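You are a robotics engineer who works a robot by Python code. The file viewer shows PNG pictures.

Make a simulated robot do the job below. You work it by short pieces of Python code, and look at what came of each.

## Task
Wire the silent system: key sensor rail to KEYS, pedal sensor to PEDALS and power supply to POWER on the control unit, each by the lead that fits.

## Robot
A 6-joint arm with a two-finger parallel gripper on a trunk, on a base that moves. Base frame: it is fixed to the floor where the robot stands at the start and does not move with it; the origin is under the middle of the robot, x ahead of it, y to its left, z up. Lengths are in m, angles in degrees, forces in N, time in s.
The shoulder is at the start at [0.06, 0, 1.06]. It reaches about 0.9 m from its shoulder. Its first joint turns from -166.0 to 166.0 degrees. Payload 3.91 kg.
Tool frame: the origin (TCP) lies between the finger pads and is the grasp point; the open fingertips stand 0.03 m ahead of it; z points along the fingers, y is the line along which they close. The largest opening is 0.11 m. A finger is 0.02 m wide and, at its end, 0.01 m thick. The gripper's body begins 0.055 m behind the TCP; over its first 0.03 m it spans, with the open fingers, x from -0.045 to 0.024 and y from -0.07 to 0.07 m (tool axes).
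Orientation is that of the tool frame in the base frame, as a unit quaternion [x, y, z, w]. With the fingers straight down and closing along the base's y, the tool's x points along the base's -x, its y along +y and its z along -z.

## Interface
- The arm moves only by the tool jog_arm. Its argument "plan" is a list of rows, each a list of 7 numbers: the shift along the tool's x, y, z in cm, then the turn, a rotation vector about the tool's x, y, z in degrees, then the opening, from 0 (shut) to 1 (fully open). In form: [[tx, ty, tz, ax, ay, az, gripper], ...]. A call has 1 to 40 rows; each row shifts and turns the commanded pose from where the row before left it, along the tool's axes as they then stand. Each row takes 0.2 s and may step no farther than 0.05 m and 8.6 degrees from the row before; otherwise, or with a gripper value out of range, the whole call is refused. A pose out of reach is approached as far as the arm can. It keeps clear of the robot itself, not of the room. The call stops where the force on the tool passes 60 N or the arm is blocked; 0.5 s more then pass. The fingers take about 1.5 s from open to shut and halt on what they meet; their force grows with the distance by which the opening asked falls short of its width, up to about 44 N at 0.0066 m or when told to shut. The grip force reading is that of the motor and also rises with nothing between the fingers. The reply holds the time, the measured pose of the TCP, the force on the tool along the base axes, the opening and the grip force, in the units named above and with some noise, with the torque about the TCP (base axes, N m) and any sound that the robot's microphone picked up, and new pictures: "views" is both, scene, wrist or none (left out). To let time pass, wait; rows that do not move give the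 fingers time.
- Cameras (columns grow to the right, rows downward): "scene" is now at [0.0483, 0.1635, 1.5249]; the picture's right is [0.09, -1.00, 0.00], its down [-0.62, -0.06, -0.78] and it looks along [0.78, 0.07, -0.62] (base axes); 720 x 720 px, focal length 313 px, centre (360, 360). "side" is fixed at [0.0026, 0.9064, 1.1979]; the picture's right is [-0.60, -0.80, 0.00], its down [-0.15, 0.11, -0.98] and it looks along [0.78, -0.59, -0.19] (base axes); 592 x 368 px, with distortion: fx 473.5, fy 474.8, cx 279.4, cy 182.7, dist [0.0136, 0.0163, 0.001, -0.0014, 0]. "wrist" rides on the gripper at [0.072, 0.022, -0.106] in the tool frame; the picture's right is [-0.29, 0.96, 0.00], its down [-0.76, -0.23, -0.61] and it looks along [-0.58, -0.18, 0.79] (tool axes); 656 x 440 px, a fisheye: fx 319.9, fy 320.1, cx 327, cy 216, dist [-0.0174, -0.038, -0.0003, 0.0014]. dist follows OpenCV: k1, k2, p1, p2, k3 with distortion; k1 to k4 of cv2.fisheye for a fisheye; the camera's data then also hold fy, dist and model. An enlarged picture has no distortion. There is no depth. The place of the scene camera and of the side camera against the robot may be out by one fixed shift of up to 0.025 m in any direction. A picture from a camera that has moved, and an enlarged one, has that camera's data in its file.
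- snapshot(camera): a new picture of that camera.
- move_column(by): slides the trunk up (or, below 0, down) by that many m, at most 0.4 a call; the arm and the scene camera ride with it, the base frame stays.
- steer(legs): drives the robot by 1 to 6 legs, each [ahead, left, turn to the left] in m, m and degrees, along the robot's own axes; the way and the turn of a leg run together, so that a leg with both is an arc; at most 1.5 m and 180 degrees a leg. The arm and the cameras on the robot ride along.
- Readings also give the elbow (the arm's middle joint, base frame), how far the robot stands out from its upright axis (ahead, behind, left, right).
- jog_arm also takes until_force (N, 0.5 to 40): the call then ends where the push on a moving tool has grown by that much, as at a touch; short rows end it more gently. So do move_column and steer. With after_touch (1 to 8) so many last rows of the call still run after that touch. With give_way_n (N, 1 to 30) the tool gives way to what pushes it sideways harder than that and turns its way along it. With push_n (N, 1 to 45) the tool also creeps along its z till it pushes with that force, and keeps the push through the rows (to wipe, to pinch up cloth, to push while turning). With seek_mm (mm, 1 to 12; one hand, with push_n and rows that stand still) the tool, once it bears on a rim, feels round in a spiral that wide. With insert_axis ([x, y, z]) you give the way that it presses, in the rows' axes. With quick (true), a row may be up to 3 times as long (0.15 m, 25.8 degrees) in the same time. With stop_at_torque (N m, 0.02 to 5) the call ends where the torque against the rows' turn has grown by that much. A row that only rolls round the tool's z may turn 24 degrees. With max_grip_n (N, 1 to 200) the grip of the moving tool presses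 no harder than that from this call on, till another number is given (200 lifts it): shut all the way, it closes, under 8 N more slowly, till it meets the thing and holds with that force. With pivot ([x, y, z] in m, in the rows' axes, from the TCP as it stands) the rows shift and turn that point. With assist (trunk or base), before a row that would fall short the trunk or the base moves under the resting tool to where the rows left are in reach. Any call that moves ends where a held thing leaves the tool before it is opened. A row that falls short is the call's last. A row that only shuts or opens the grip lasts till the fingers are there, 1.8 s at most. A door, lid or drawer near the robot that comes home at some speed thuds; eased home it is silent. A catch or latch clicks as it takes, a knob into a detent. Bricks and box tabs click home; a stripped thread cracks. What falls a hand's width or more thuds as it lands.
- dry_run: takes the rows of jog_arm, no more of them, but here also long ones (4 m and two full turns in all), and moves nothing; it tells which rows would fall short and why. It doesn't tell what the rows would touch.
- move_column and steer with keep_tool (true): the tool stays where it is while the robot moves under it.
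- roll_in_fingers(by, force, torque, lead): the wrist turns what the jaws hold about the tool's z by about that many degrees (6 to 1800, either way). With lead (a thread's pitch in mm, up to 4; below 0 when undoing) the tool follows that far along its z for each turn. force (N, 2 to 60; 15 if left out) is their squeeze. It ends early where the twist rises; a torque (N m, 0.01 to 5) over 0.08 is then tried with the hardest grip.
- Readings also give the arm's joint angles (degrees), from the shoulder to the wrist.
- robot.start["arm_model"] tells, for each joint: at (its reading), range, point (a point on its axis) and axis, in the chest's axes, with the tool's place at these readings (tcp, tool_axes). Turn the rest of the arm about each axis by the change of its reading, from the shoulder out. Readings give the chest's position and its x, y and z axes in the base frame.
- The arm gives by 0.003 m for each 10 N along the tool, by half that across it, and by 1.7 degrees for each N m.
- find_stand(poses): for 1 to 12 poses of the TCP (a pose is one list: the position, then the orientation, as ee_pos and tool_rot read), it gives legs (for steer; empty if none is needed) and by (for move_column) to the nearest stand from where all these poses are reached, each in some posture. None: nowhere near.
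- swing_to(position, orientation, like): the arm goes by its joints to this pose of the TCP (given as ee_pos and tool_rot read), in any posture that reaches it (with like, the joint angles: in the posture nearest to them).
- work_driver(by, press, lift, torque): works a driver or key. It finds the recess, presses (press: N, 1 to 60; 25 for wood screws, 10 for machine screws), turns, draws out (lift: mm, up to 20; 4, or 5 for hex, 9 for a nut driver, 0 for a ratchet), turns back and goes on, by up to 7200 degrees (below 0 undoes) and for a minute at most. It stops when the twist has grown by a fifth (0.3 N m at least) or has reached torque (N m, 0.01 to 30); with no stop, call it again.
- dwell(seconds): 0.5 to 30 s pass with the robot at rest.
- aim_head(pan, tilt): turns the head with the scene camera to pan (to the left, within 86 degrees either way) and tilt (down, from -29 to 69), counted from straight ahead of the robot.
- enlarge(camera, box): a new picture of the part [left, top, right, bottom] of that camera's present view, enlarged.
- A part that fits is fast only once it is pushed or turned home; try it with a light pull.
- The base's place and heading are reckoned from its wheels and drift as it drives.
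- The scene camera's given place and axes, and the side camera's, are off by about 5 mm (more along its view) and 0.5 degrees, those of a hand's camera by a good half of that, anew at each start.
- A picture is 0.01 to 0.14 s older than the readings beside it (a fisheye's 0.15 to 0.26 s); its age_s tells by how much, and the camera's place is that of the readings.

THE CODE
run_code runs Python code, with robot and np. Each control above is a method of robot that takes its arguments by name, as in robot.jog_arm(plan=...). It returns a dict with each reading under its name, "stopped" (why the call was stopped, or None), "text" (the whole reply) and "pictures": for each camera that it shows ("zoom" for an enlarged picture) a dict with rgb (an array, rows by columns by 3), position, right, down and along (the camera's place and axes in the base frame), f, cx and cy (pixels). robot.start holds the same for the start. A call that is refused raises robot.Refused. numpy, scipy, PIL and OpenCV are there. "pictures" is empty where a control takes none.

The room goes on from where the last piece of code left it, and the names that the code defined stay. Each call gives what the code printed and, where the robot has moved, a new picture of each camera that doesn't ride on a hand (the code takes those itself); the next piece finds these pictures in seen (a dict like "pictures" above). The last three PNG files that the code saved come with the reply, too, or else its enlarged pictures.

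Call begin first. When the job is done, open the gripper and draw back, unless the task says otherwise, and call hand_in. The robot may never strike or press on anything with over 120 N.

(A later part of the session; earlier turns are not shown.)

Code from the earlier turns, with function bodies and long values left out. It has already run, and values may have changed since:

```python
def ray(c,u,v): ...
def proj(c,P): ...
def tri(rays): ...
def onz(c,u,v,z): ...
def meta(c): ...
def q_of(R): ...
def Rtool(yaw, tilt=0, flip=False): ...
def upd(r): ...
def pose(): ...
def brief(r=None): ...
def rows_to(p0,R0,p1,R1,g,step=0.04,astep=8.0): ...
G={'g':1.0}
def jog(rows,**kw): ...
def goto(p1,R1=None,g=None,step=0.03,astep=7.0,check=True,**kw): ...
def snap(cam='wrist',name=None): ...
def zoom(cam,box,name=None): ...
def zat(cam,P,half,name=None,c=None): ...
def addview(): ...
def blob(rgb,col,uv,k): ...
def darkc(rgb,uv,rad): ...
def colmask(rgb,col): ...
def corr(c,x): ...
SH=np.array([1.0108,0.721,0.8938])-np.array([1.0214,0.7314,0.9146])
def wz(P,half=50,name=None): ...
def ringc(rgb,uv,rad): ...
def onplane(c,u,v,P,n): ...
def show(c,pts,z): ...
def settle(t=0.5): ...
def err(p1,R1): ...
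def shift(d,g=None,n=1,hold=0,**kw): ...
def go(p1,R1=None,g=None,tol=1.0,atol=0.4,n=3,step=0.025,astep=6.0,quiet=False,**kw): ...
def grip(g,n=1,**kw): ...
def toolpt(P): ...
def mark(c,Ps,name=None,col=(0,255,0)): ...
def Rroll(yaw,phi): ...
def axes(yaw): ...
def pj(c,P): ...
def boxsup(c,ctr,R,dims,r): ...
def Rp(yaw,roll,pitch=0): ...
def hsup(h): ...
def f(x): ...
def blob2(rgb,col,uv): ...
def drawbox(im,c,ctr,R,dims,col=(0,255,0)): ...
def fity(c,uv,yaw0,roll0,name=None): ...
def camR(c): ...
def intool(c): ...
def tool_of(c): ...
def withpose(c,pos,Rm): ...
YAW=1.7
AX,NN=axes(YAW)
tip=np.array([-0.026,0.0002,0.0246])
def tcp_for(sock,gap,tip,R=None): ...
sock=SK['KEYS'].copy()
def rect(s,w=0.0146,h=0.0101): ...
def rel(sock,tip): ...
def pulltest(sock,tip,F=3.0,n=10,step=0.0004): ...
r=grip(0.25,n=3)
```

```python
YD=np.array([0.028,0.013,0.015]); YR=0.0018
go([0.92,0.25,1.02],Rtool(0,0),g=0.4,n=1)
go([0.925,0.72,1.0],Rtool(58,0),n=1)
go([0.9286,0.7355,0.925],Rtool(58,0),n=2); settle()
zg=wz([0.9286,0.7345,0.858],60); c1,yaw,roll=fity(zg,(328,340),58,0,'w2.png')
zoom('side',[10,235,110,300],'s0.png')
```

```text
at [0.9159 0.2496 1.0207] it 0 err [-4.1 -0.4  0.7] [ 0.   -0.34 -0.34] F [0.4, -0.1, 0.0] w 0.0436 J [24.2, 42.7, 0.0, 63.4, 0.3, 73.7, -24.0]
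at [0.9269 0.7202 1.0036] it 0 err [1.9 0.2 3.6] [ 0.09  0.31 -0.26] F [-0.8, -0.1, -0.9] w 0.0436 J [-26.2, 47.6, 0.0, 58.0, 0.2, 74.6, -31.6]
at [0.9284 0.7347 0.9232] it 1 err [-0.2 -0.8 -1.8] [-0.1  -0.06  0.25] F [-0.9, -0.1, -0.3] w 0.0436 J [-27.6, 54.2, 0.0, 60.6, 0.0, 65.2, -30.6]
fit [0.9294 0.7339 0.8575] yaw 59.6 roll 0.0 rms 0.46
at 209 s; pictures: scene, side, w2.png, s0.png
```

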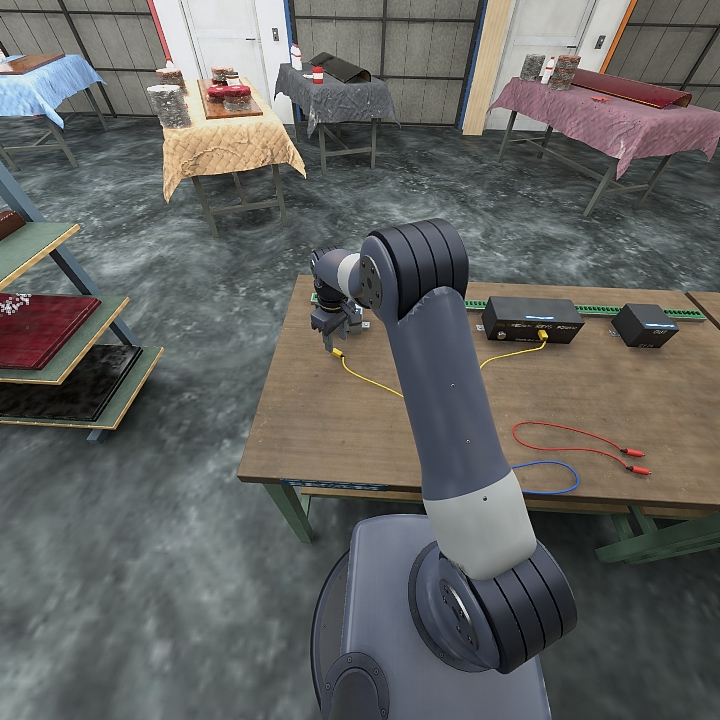

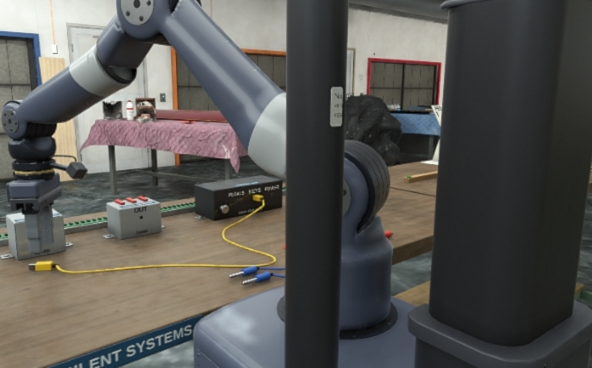

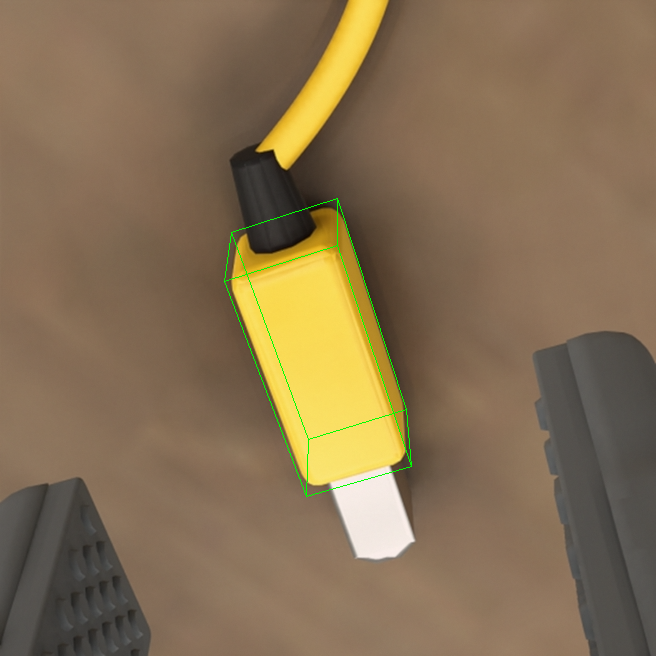

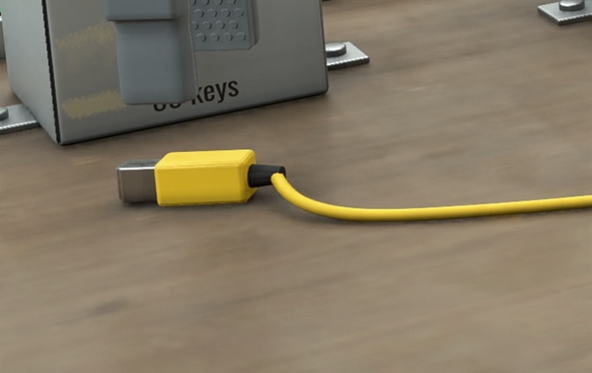

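```python
ax,nn=axes(yaw)
st=c1+nn*0.024+ax*0.002
go([st[0],st[1],0.92],Rtool(yaw,0),g=0.0,n=1); grip(0.0)
go([st[0],st[1],0.8915],Rtool(yaw,0),step=0.01,n=3,tol=0.9)
r=shift(-nn*0.008,n=4,until_force=6); 
r=shift(-nn*0.010+[0,0,0.003],n=6,hold=2,until_force=6); print(r['ee_pos'],r['wrist_force'])
wz(toolpt([0,0,0.032]),65,'w1.png')
r=shift(-nn*0.012,n=6,hold=2,until_force=6); print(r['ee_pos'],r['wrist_force'])
wz(toolpt([0,0,0.032]),65,'w2.png')
zoom('side',[10,235,90,290],'s0.png')
```

```text
at [0.9084 0.7467 0.922 ] it 0 err [-1.3 -1.1  2. ] [0.2  0.11 0.03] F [0.4, 0.4, -0.1] w 0.0003 J [-29.5, 52.7, 0.0, 63.9, 0.3, 63.3, -30.3]
grip 0.0003 32.4 [0.3, 0.5, 0.5] [0.9085, 0.7466, 0.922]
at [0.9097 0.7473 0.8915] it 2 err [-0.  -0.5  0. ] [-0.07  0.36 -0.07] F [-0.3, -0.1, 1.1] w 0.0003 J [-29.5, 55.8, 0.0, 64.1, 0.2, 60.2, -30.2]
[0.9248, 0.7388, 0.8934] [-0.7, 0.3, 0.1]
[0.9366, 0.7319, 0.8928] [-1.0, -0.6, 0.5]
at 217 s; pictures: scene, side, w1.png, w2.png, s0.png
```

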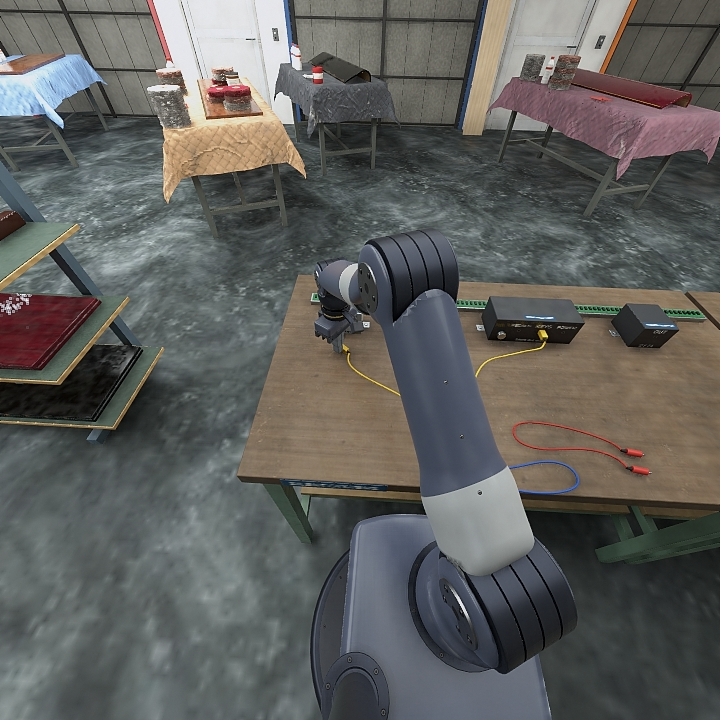

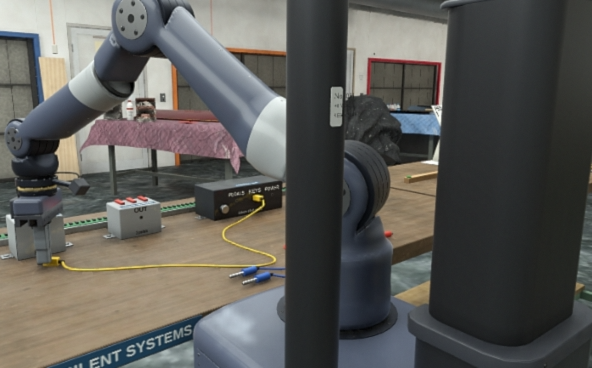

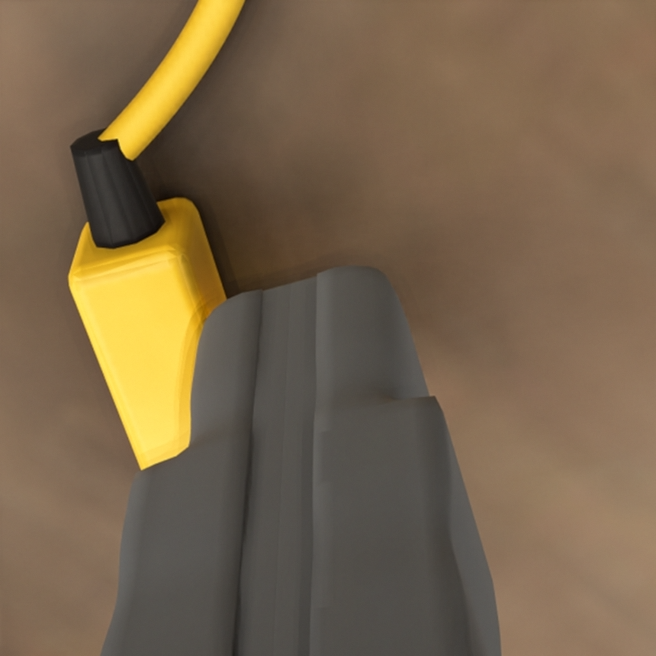

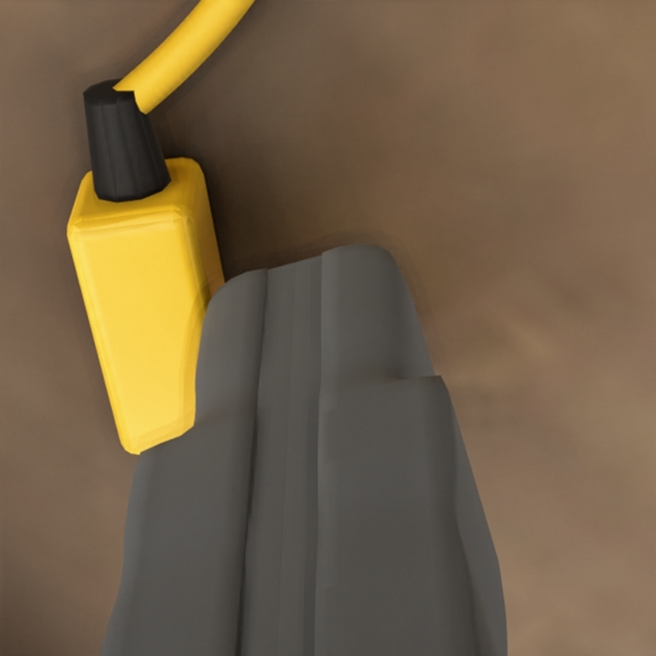

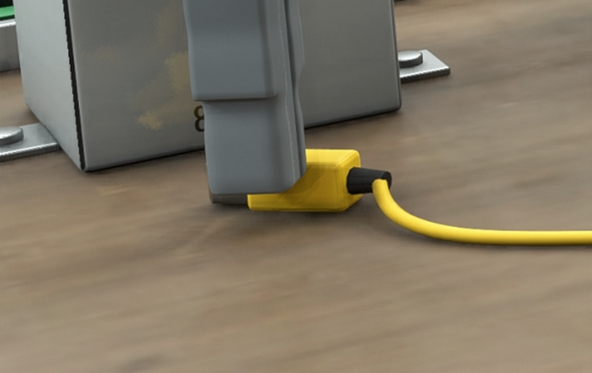

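```python
go(pose()[0]+nn*0.004+[0,0,0.03],n=1,step=0.01)
cg=toolpt([0,-0.02,0]); 
go([cg[0],cg[1],0.915],Rtool(52,0),g=0.3,n=1,step=0.01); settle()
zg=wz([cg[0],cg[1],0.858],60); c1,yaw,roll=fity(zg,(328,340),52,0,'w1.png')
go([c1[0],c1[1],0.905],Rtool(yaw,0),n=1,step=0.01)
go([c1[0],c1[1],0.8905],Rtool(yaw,0),step=0.005,tol=0.9,n=4)
r=grip(0.0,max_grip_n=15); r=grip(0.0,n=2); pg=pose()[0]
go(pg+[0,0,0.03],step=0.008,n=1)
wz(toolpt([0,0,0.032]),65,'w2.png')
zoom('side',[15,215,85,275],'s0.png')
```

```text
at [0.9352 0.7344 0.9237] it 0 err [2.  0.5 0.9] [ 0.06 -0.1  -0.  ] F [-0.1, -0.1, 0.1] w 0.0003 J [-27.2, 54.9, 0.0, 59.1, 0.2, 66.1, -32.5]
at [0.9498 0.7239 0.9145] it 0 err [-2.6 -0.3 -0.5] [-0.15  0.05  0.21] F [-0.4, 0.2, 0.7] w 0.0329 J [-25.7, 57.2, 0.0, 56.4, 0.0, 66.4, -26.4]
fit [0.9472 0.7177 0.8575] yaw 50.2 roll 0.2 rms 0.31
at [0.9479 0.7186 0.9053] it 0 err [0.7 0.9 0.3] [ 0.2  -0.16 -0.42] F [-0.4, 0.1, 0.0] w 0.0329 J [-25.2, 57.0, 0.0, 58.5, 0.2, 64.2, -24.6]
at [0.947  0.7177 0.8913] it 3 err [-0.2 -0.   0.8] [-0.42 -0.19  0.09] F [-0.1, -0.3, 0.7] w 0.0329 J [-25.3, 58.4, 0.0, 58.6, -0.4, 63.1, -24.8]
grip 0.0126 12.2 [-0.1, -0.8, -0.3] [0.9486, 0.7195, 0.8916]
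grip 0.0126 12.4 [0.3, 0.2, -0.2] [0.9486, 0.7195, 0.8916]
at [0.9479 0.7177 0.9213] it 0 err [-0.7 -1.8 -0.3] [-0.15  0.06  0.  ] F [0.5, -0.1, -0.1] w 0.0126 J [-25.2, 56.1, 0.0, 57.3, -0.2, 67.0, -24.6]
at 229 s; pictures: scene, side, w1.png, w2.png, s0.png
```

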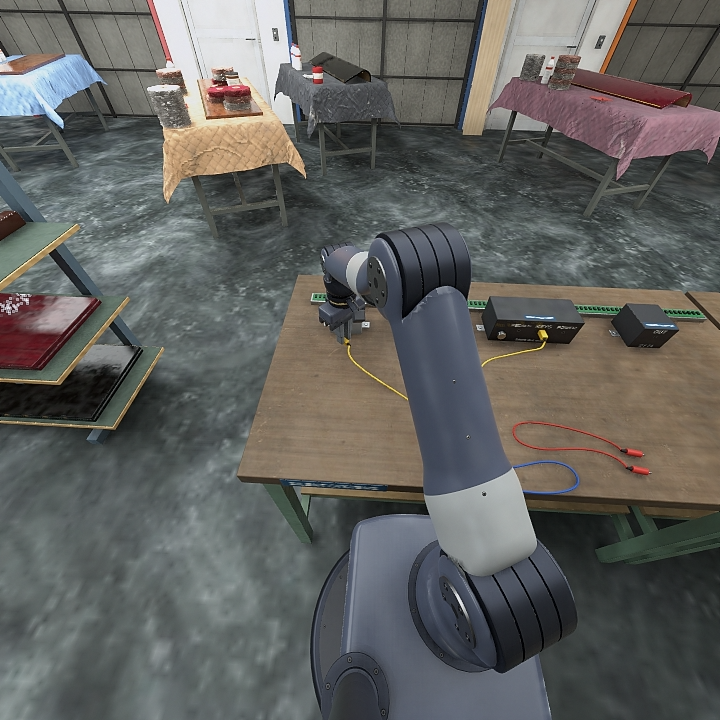

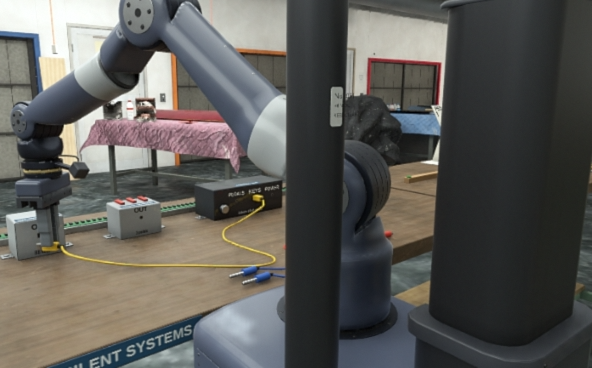

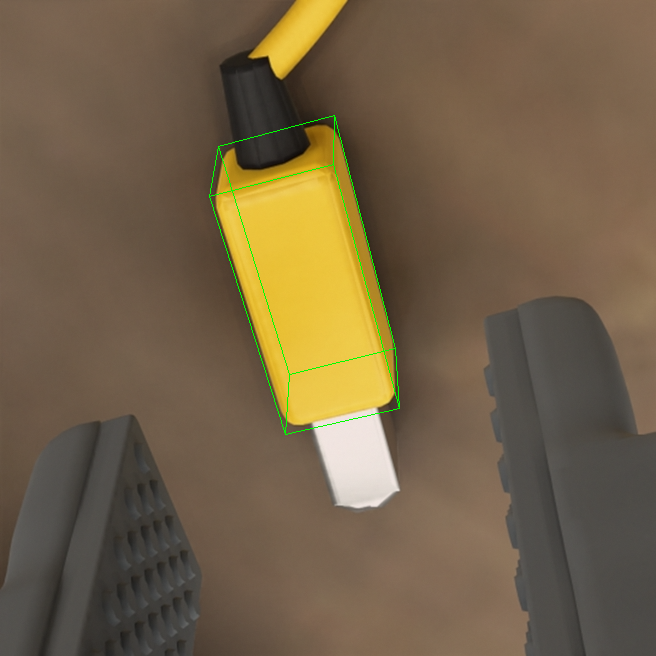

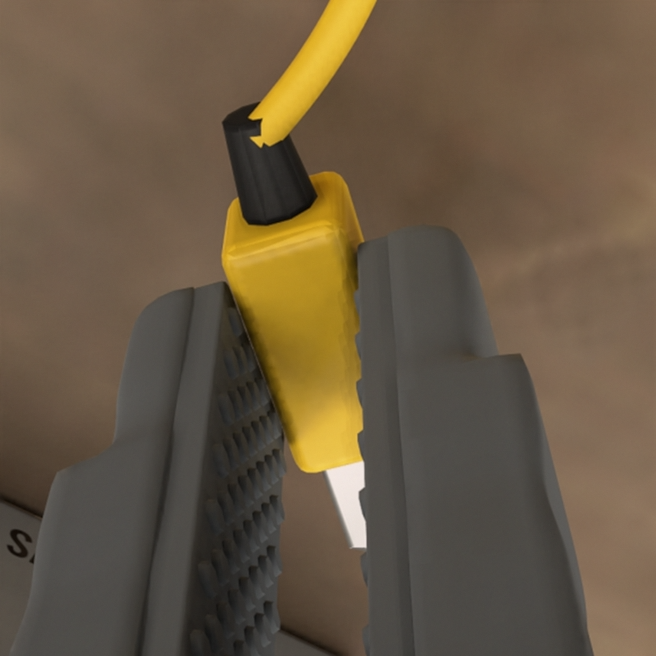

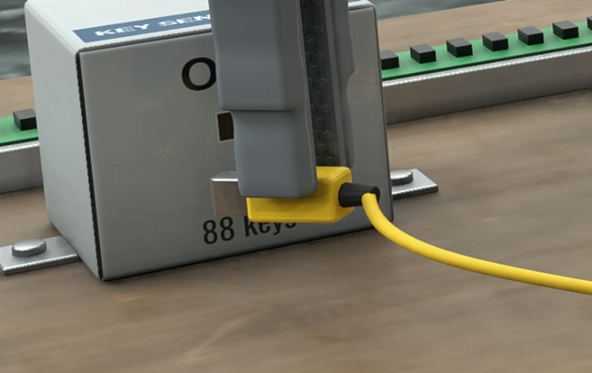

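```python
go([0.90,0.71,0.93],Rtool(5,0),n=1,step=0.01,astep=4)
R1=Rroll(5,50)
go([0.895,0.70,0.91],R1,n=1,step=0.015,astep=4)
go([0.895,0.70,0.890],R1,n=2,step=0.008,astep=4)
r=shift([0,0,-0.014],n=20,until_force=2.0); r=settle(); print(r['ee_pos'],r['mean force'],r['grip_width'])
sdc=snap('side'); u,v=proj(sdc,toolpt([0,0,0.034])-SH)[0]; SB=[u-25,v-22,u+30,v+16]
zoom('side',SB,'s0.png')
wz(toolpt([0,0,0.032]),65,'w2.png')
```

```text
at [0.8984 0.7087 0.9303] it 0 err [-1.6 -1.3  0.3] [ 0.47 -0.32 -0.19] F [0.3, -0.4, 0.2] w 0.0126 J [-26.5, 48.4, 0.0, 70.7, 0.3, 60.4, 21.5]
at [0.8968 0.6996 0.9093] it 0 err [ 1.8 -0.4 -0.7] [-0.06  0.14  0.12] F [-0.2, -0.4, 0.3] w 0.0126 J [-8.5, 53.8, 0.0, 81.0, 60.9, 61.0, -35.7]
at [0.8957 0.7    0.8897] it 1 err [ 0.7  0.  -0.3] [-0.06  0.14  0.12] F [0.6, 0.7, -0.2] w 0.0126 J [-8.7, 55.9, 0.0, 81.2, 62.1, 59.8, -37.9]
STOPPED stopped in row 13: the force on the tool changed by as much as was asked; the commanded pose now lies on the row's line, as far along as the tool got
[0.8945, 0.7005, 0.8822] [-0.06, 0.2, -0.3] 0.0126
at 240 s; pictures: scene, side, s0.png, w2.png
```

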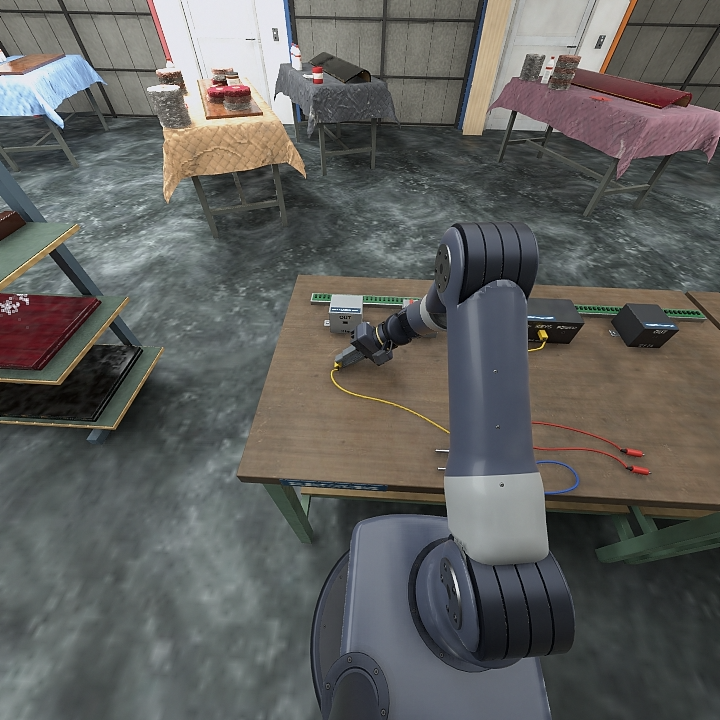

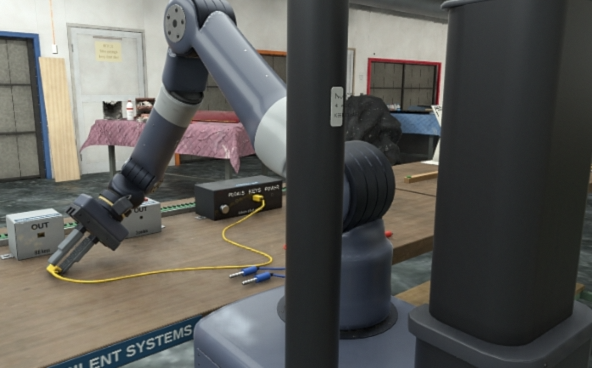

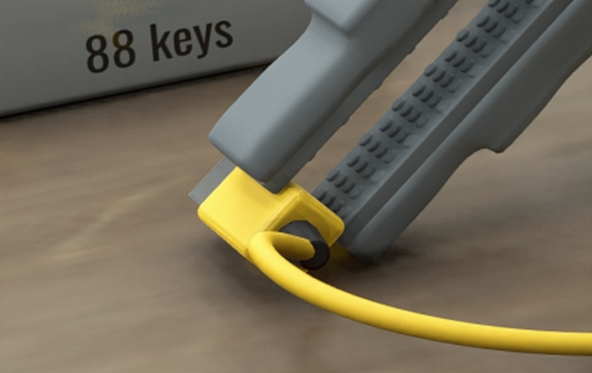

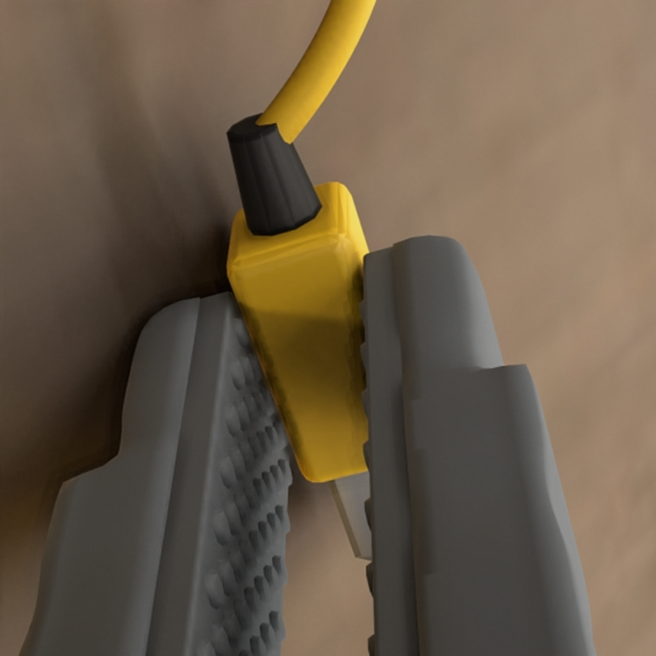

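```python
G['g']=0.146
r=jog([[0,0.1,0,0,0,0,0.146],[0,0,0,0,0,0,0.146],[0,0,0,0,0,0,0.146]]); print(r['ee_pos'],r['grip_width'],r['wrist_force'])
zoom('side',SB,'s0.png')
ax,nn=axes(5)
r=shift(-nn*0.022+[0,0,0.001],n=8,hold=2); print(r['ee_pos'],r['grip_width'],r['wrist_force'],r['stopped'])
zoom('side',SB,'s1.png')
wz(toolpt([0,0,0.04]),75,'w2.png')
```

```text
[0.8936, 0.7006, 0.8834] 0.0158 [-0.9, -1.0, 2.9]
[0.8956, 0.6785, 0.8836] 0.0164 [0.0, -0.9, -0.3] None
at 243 s; pictures: scene, side, s0.png, s1.png, w2.png
```

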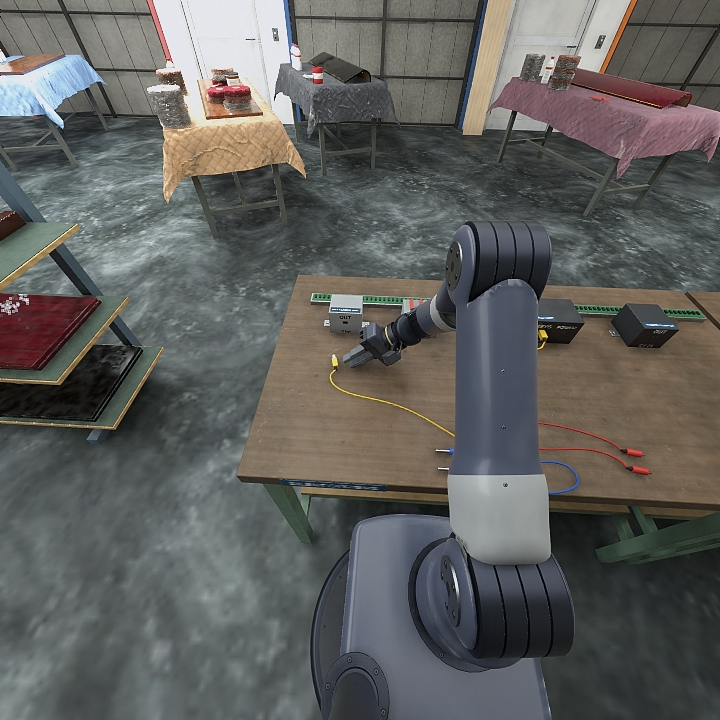

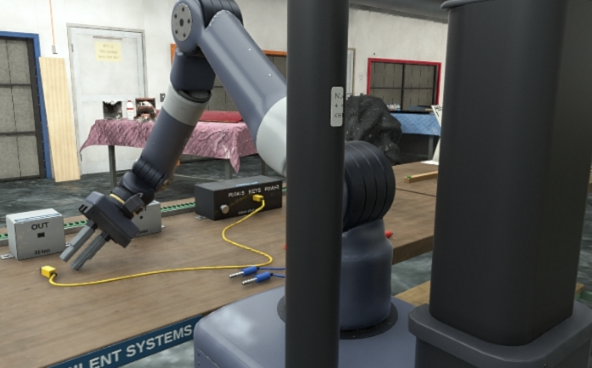

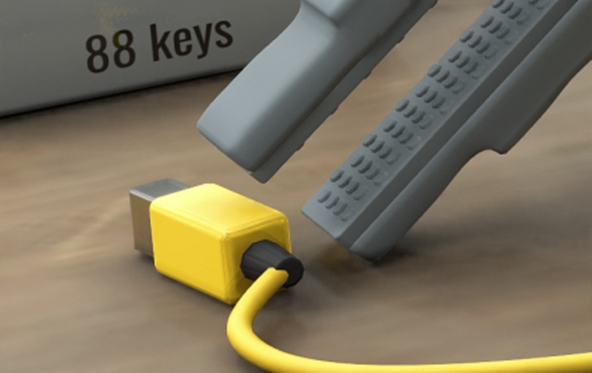

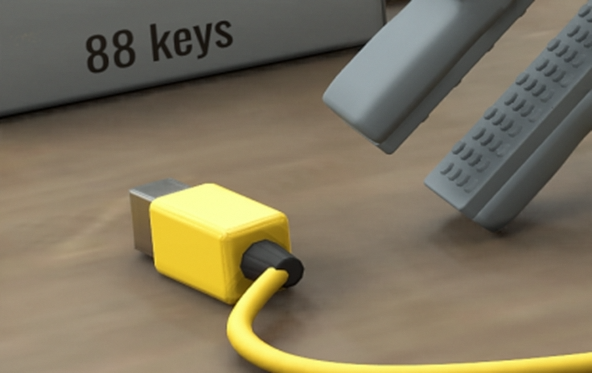

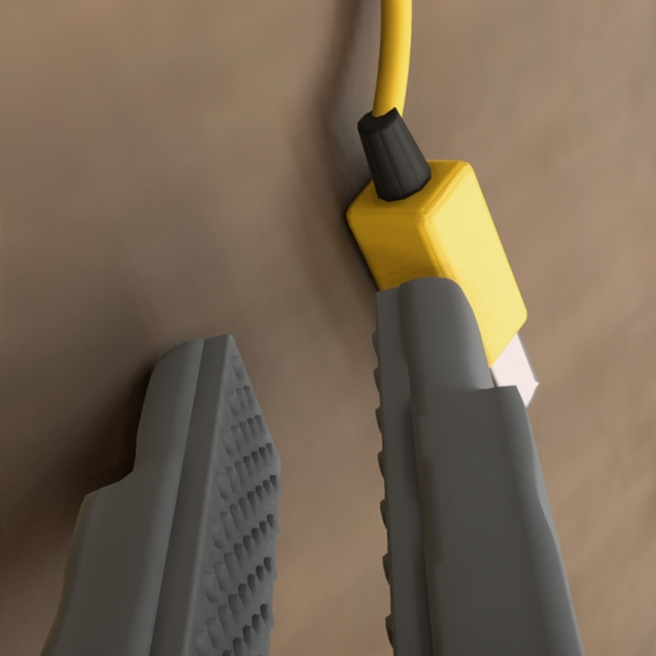

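```python
cg=np.array([0.8945,0.738,0.858])
go(pose()[0]+[0,-0.005,0.04],n=1,step=0.015)
go([cg[0],cg[1],0.92],Rtool(10,0),g=0.3,n=1,step=0.015); settle()
zg=wz(cg,60); c1,yaw,roll=fity(zg,(328,340),10,0,'w1.png')
assert abs(roll)<6
go([c1[0],c1[1],0.905],Rtool(yaw,0),n=1,step=0.01)
go([c1[0],c1[1],0.8900],Rtool(yaw,0),step=0.005,tol=0.9,n=4)
r=grip(0.0,max_grip_n=15); r=grip(0.0,n=2); pg=pose()[0]
go(pg+[0,0,0.03],step=0.008,n=1)
go([0.87,0.72,0.97],Rtool(65,0),n=1,step=0.01,astep=4)
R1=Rroll(65,-48)
go([0.85,0.73,0.97],R1,n=1,step=0.015,astep=4)
go([0.85,0.73,0.890],R1,n=2,step=0.008,astep=4)
r=shift([0,0,-0.014],n=20,until_force=2.0); r=settle(); print(r['ee_pos'],r['mean force'],r['grip_width'])
wz(toolpt([0,0,0.032]),65,'w2.png')
zat('scene',toolpt([0,0,0.034])-SH,40,'a.png')
```

```text
at [0.8962 0.6719 0.9252] it 0 err [ 0.6 -1.6  1.6] [0. 0. 0.] F [0.2, 0.4, -0.1] w 0.0164 J [-5.4, 51.3, 0.0, 82.1, 58.8, 63.3, -36.1]
at [0.894  0.7407 0.9197] it 0 err [-0.5  2.7 -0.3] [-0.01  0.11 -0.36] F [0.2, -0.3, 0.2] w 0.0333 J [-29.7, 50.9, 0.0, 67.7, 0.2, 61.5, 20.0]
fit [0.8933 0.7341 0.8575] yaw 15.6 roll 0.0 rms 0.58
at [0.8936 0.7339 0.9038] it 0 err [ 0.3 -0.2 -1.2] [ 0.03 -0.23  0.06] F [1.4, 0.7, -0.4] w 0.0333 J [-29.2, 51.7, 0.0, 69.4, -0.1, 58.7, 13.7]
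at [0.894  0.7334 0.8884] it 3 err [ 0.7 -0.7 -1.6] [-0.1  -0.13 -0.06] F [0.0, -1.1, -0.3] w 0.0333 J [-29.2, 53.1, 0.0, 69.8, -0.2, 56.9, 13.7]
grip 0.0124 15.9 [0.2, 0.5, 0.4] [0.894, 0.7334, 0.8888]
grip 0.0124 15.3 [0.1, -0.1, 0.3] [0.894, 0.7335, 0.8887]
at [0.8925 0.7323 0.9186] it 0 err [-1.5 -1.2 -0.1] [ 0.02 -0.11  0.  ] F [0.5, 0.0, -0.5] w 0.0124 J [-29.2, 50.1, 0.0, 69.3, -0.2, 60.5, 13.7]
at [0.8715 0.722  0.9716] it 0 err [1.5 2.  1.6] [-0.19 -0.12 -0.07] F [0.1, -0.3, 0.0] w 0.0124 J [-29.3, 42.5, 0.0, 72.9, -0.2, 64.5, -35.5]
at [0.8492 0.7296 0.9702] it 0 err [-0.8 -0.4  0.2] [ 0.22 -0.09 -0.02] F [-0.6, 0.5, 0.1] w 0.0124 J [-48.1, 39.5, 0.0, 93.8, -64.6, 51.9, 28.0]
at [0.8501 0.7289 0.889 ] it 1 err [ 0.1 -1.1 -1. ] [ 0.08  0.13 -0.01] F [-0.9, -0.1, 0.1] w 0.0124 J [-48.1, 49.9, 0.0, 93.9, -72.8, 48.0, 40.8]
STOPPED stopped in row 14: the force on the tool changed by as much as was asked; the commanded pose now lies on the row's line, as far along as the tool got
[0.8496, 0.7292, 0.8821] [-0.54, 0.27, 1.32] 0.0124
at 269 s; pictures: scene, side, w1.png, w2.png, a.png
```

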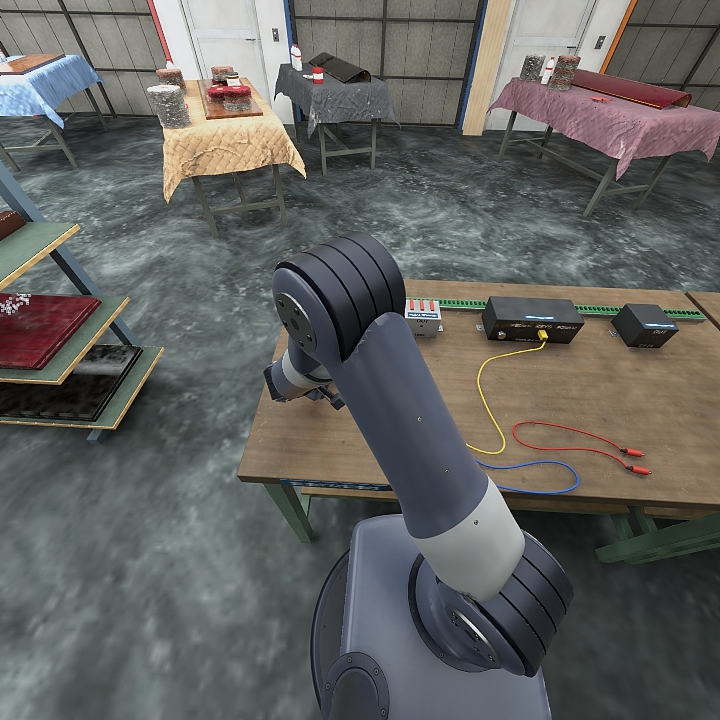

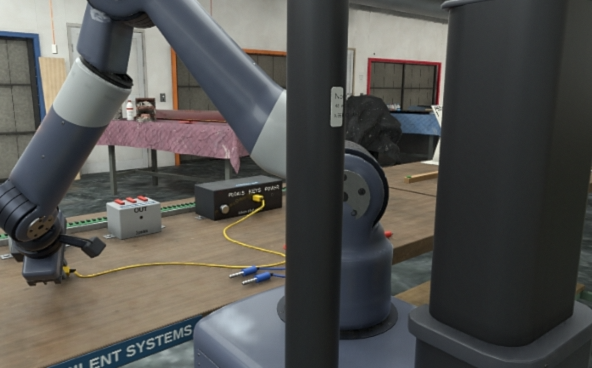

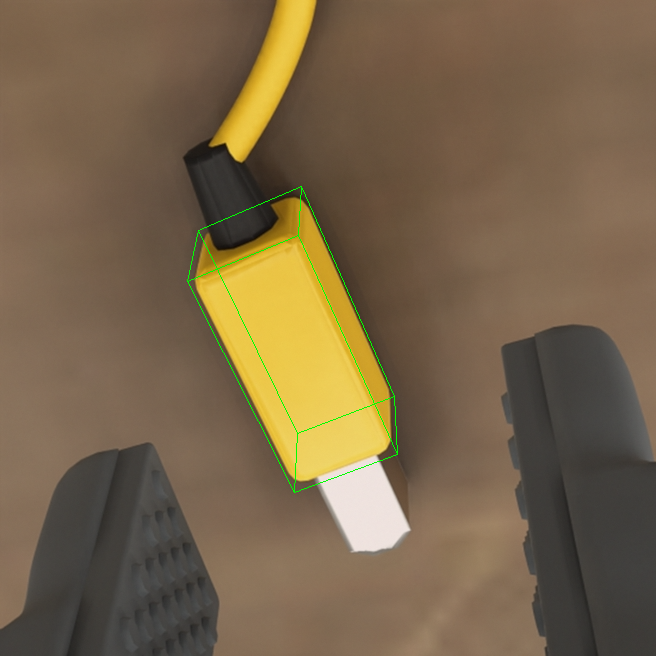

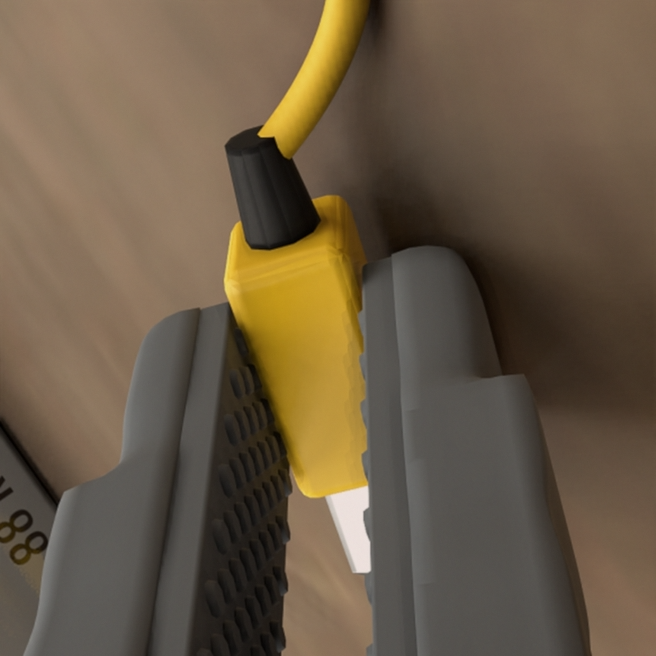

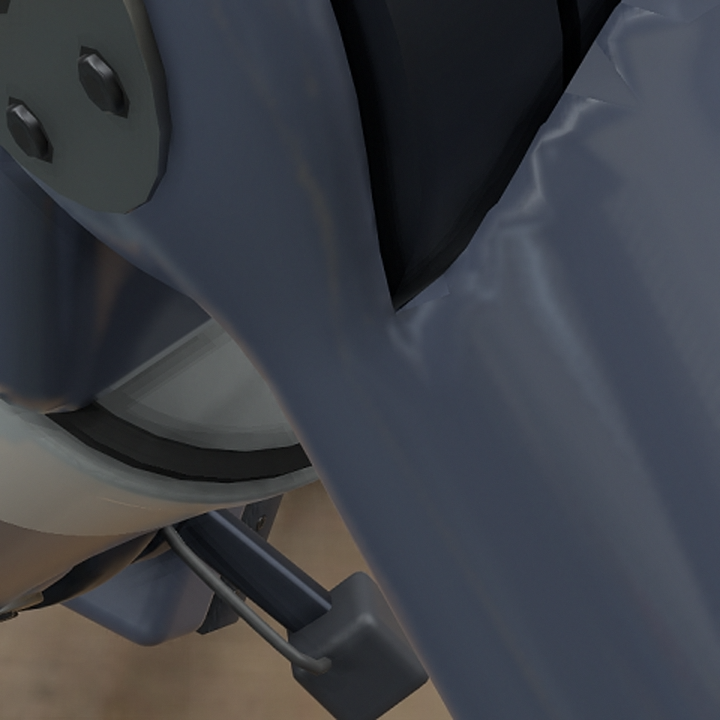

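```python
G['g']=0.143
r=jog([[0,-0.1,0,0,0,0,0.143],[0,0,0,0,0,0,0.143],[0,0,0,0,0,0,0.143]]); print(r['ee_pos'],r['grip_width'],r['wrist_force'])
wz(toolpt([0,0,0.035]),65,'w1.png')
ax,nn=axes(65); cg=toolpt([0,0,0.037])
r=shift(nn*0.022+[0,0,0.001],n=8,hold=2); print(r['ee_pos'],r['grip_width'],r['wrist_force'],r['stopped'])
wz(toolpt([0,0,0.04]),75,'w2.png')
go(pose()[0]+[0,0,0.04],n=1,step=0.015)
go([cg[0],cg[1],0.925],Rtool(65,0),g=0.35,n=1,step=0.015); settle()
zg=wz([cg[0],cg[1],0.859],60); c1,yaw,roll=fity(zg,(328,340),60,-25,'w3.png')
```

```text
[0.8516, 0.7286, 0.8838] 0.0159 [3.0, -0.1, 1.9]
[0.8302, 0.7375, 0.8852] 0.0161 [0.3, 0.1, 0.0] None
at [0.8314 0.736  0.9243] it 0 err [ 1.2 -1.5 -0.9] [ 0.22  0.14 -0.01] F [-0.2, -0.6, 0.4] w 0.0161 J [-50.6, 44.7, 0.0, 95.4, -68.2, 50.7, 36.7]
at [0.876  0.7188 0.9266] it 0 err [-0.6  1.8  1.6] [0.   0.   0.19] F [-0.5, -0.3, -0.4] w 0.0382 J [-28.7, 46.9, 0.0, 74.3, 0.0, 58.7, -36.5]
fit [0.8731 0.7194 0.8575] yaw 76.5 roll -0.1 rms 0.4
at 275 s; pictures: scene, side, w1.png, w2.png, w3.png
```

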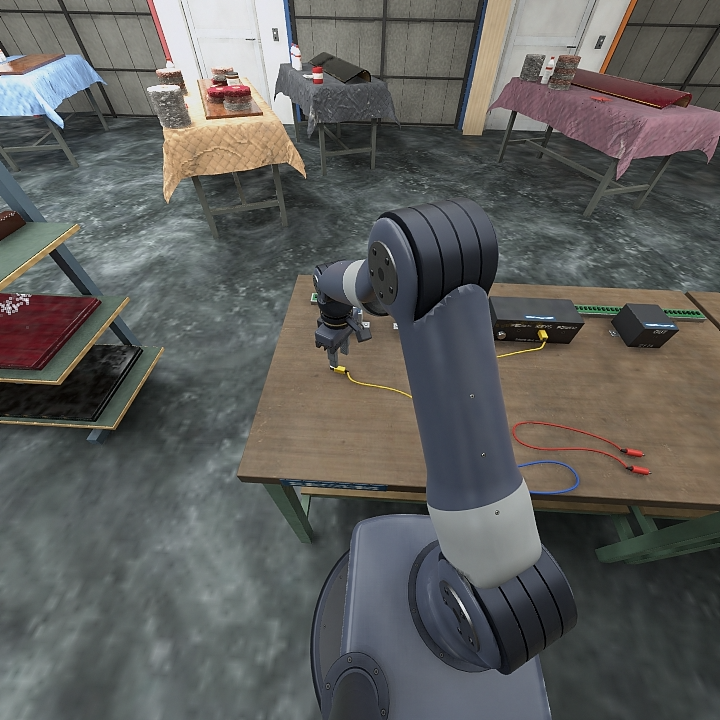

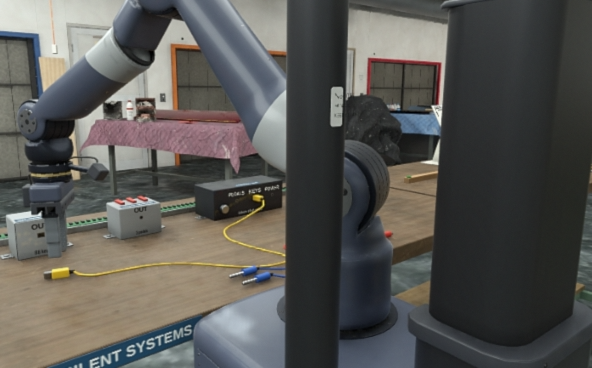

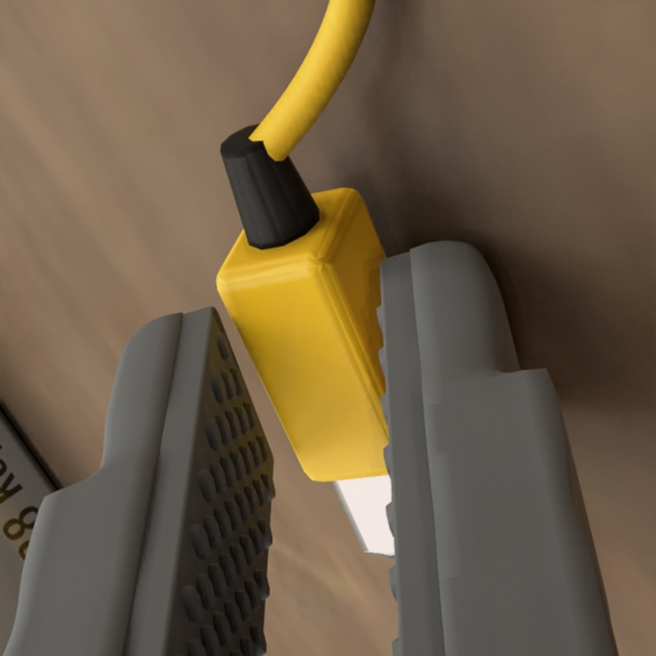

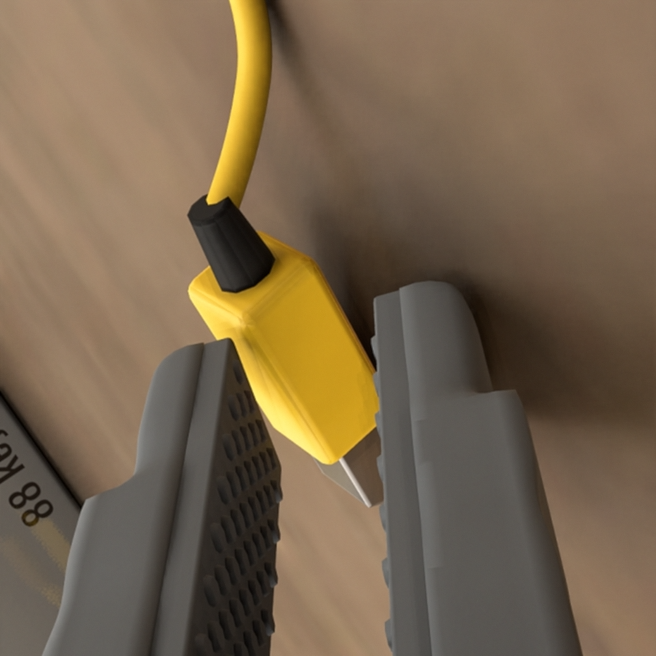

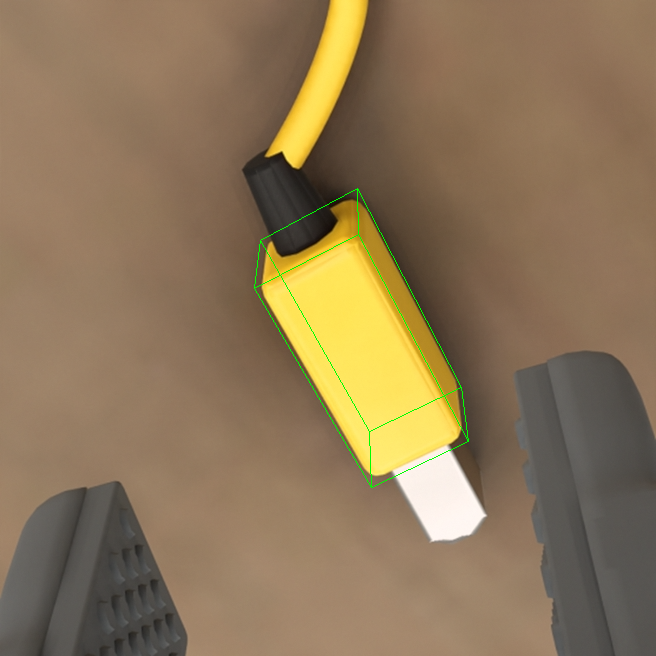

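```python
go([c1[0],c1[1],0.905],Rtool(yaw,0),g=0.3,n=1,step=0.01)
go([c1[0],c1[1],0.8908],Rtool(yaw,0),step=0.005,tol=0.9,n=4)
r=grip(0.0,max_grip_n=15); r=grip(0.0,n=2); pg=pose()[0]
go(pg+[0,0,0.03],step=0.008,n=1)
go([0.82,0.75,0.95],Rtool(130,0),n=1,step=0.01,astep=4)
go([0.78,0.78,0.95],Rtool(175,0),n=1,step=0.01,astep=4)
R1=Rroll(175,-48)
go([0.78,0.76,0.93],R1,n=1,step=0.015,astep=4)
go([0.78,0.76,0.890],R1,n=2,step=0.008,astep=4)
r=shift([0,0,-0.014],n=20,until_force=2.5); r=settle(); print(r['ee_pos'],r['mean force'],r['grip_width'])
wz(toolpt([0,0,0.032]),65,'w2.png')
sdc=snap('side'); u,v=proj(sdc,toolpt([0,0,0.034])-SH)[0]; print(u,v); SB=[max(0,u-25),v-25,max(0,u-25)+65,v+20]
zoom('side',SB,'s0.png')
```

```text
at [0.8734 0.7195 0.9025] it 0 err [ 0.3  0.1 -2.5] [-0.02 -0.16 -0.14] F [-0.8, -0.1, 0.4] w 0.0336 J [-28.9, 48.7, 0.0, 75.5, 0.0, 55.7, -47.4]
at [0.8734 0.7191 0.8903] it 3 err [ 0.3 -0.3 -0.5] [ 0.34  0.12 -0.14] F [0.4, -0.9, 0.4] w 0.0336 J [-28.7, 50.0, 0.0, 75.7, 0.5, 54.2, -47.9]
grip 0.0122 13.5 [-0.6, 1.1, -0.7] [0.8745, 0.72, 0.8911]
grip 0.0122 13.7 [-0.3, 0.0, 0.0] [0.8746, 0.72, 0.8911]
at [0.8751 0.7185 0.9211] it 0 err [ 0.5 -1.5  0. ] [ 0.16 -0.02 -0.  ] F [-0.1, -0.9, -0.4] w 0.0122 J [-28.7, 47.1, 0.0, 74.7, 0.0, 58.2, -47.6]
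at [0.8188 0.7507 0.9498] it 0 err [-1.2  0.7 -0.2] [ 0.17 -0.46 -0.05] F [0.4, -0.2, -1.7] w 0.0122 J [-35.2, 40.3, 0.0, 81.1, -0.1, 58.3, -94.7]
at [0.7794 0.7797 0.951 ] it 0 err [-0.6 -0.3  1. ] [ 0.12  0.11 -0.16] F [0.3, 0.3, -0.2] w 0.0122 J [-40.8, 38.8, 0.0, 83.7, 0.3, 57.4, -134.1]
Traceback (most recent call last):
  File "code46", line 9, in <module>
    go([0.78,0.76,0.93],R1,n=1,step=0.015,astep=4)
    ~~^^^^^^^^^^^^^^^^^^^^^^^^^^^^^^^^^^^^^^^^^^^^
  File "code17", line 13, in go
    if 'every row is in reach' not in t: raise Exception(t)
                                         ^^^^^^^^^^^^^^^^^^
Exception: would fall short: row 2, 3 (row 2: joint 6 at its end (1 is at the shoulder); short by 0.005 m and 5.0 degrees; another posture of the arm reaches the last pose; with assist the robot looks for a place from which the rows are in reach)
at 290 s; pictures: scene, side
```

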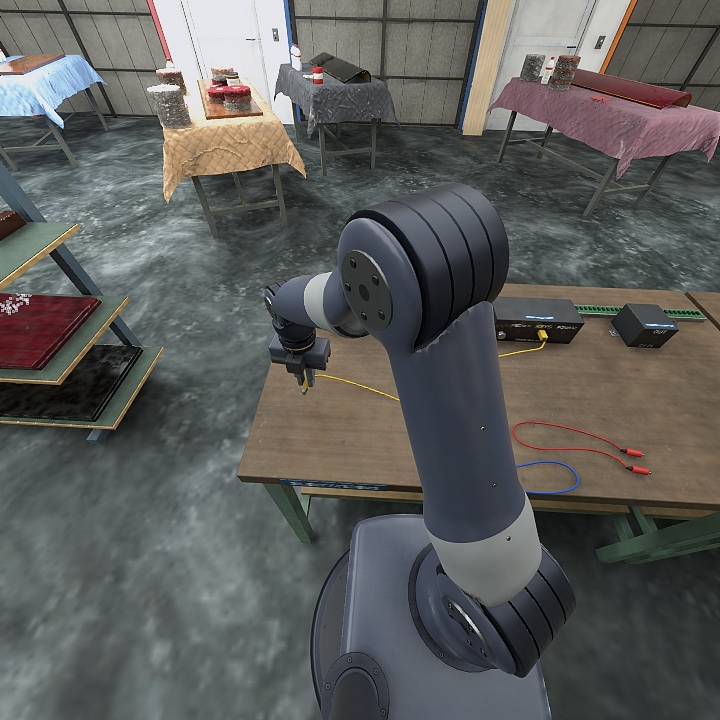

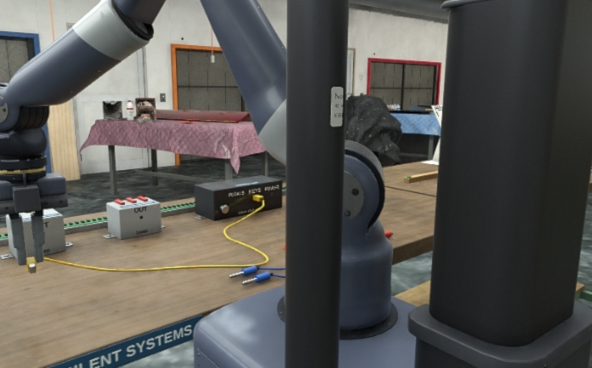

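```python
go([0.80,0.78,0.897],Rtool(175,0),n=1,step=0.008)
r=shift([0,0,-0.010],n=12,until_force=2.0); print(r['ee_pos'])
grip(0.27,n=2)
go(pose()[0]+[0,0,0.04],n=1,step=0.01)
go([0.80,0.78,0.93],Rtool(85,0),n=1,astep=8)
go([0.80,0.78,0.925],Rtool(-5,0),n=1,astep=8); settle()
zg=wz([0.80,0.78,0.858],75); c1,yaw,roll=fity(zg,(328,340),170,0,'w1.png')
zoom('side',[0,240,150,340],'s0.png')
```

```text
at [0.801  0.7802 0.8972] it 0 err [1.  0.2 0.2] [0.01 0.34 0.3 ] F [0.2, 0.0, 0.1] w 0.0122 J [-39.2, 46.2, 0.0, 81.7, 0.3, 52.3, -136.3]
STOPPED stopped in row 11: the force on the tool changed by as much as was asked; the commanded pose now lies on the row's line, as far along as the tool got
[0.7982, 0.7796, 0.8917]
grip 0.0291 0.0 [0.9, 0.2, 0.0] [0.7987, 0.7801, 0.8916]
at [0.8004 0.7803 0.9306] it 0 err [ 1.7  0.2 -1. ] [0. 0. 0.] F [0.4, -0.2, 0.0] w 0.0291 J [-39.2, 42.9, 0.0, 80.5, 0.2, 56.8, -136.2]
at [0.8016 0.7809 0.9288] it 0 err [ 1.6  0.9 -1.2] [ 0.01  0.16 -0.35] F [-0.5, -0.1, -0.4] w 0.0291 J [-39.3, 43.0, 0.0, 80.6, 0.1, 56.4, -45.4]
at [0.7994 0.7803 0.9247] it 0 err [-0.6  0.3 -0.3] [-0.23 -0.1   0.07] F [-0.1, 0.1, 0.5] w 0.0291 J [-39.4, 43.1, 0.0, 81.4, -0.2, 55.5, 44.6]
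fit [0.7977 0.7836 0.8576] yaw 162.6 roll 1.7 rms 1.29
at 303 s; pictures: scene, side, w1.png, s0.png
```

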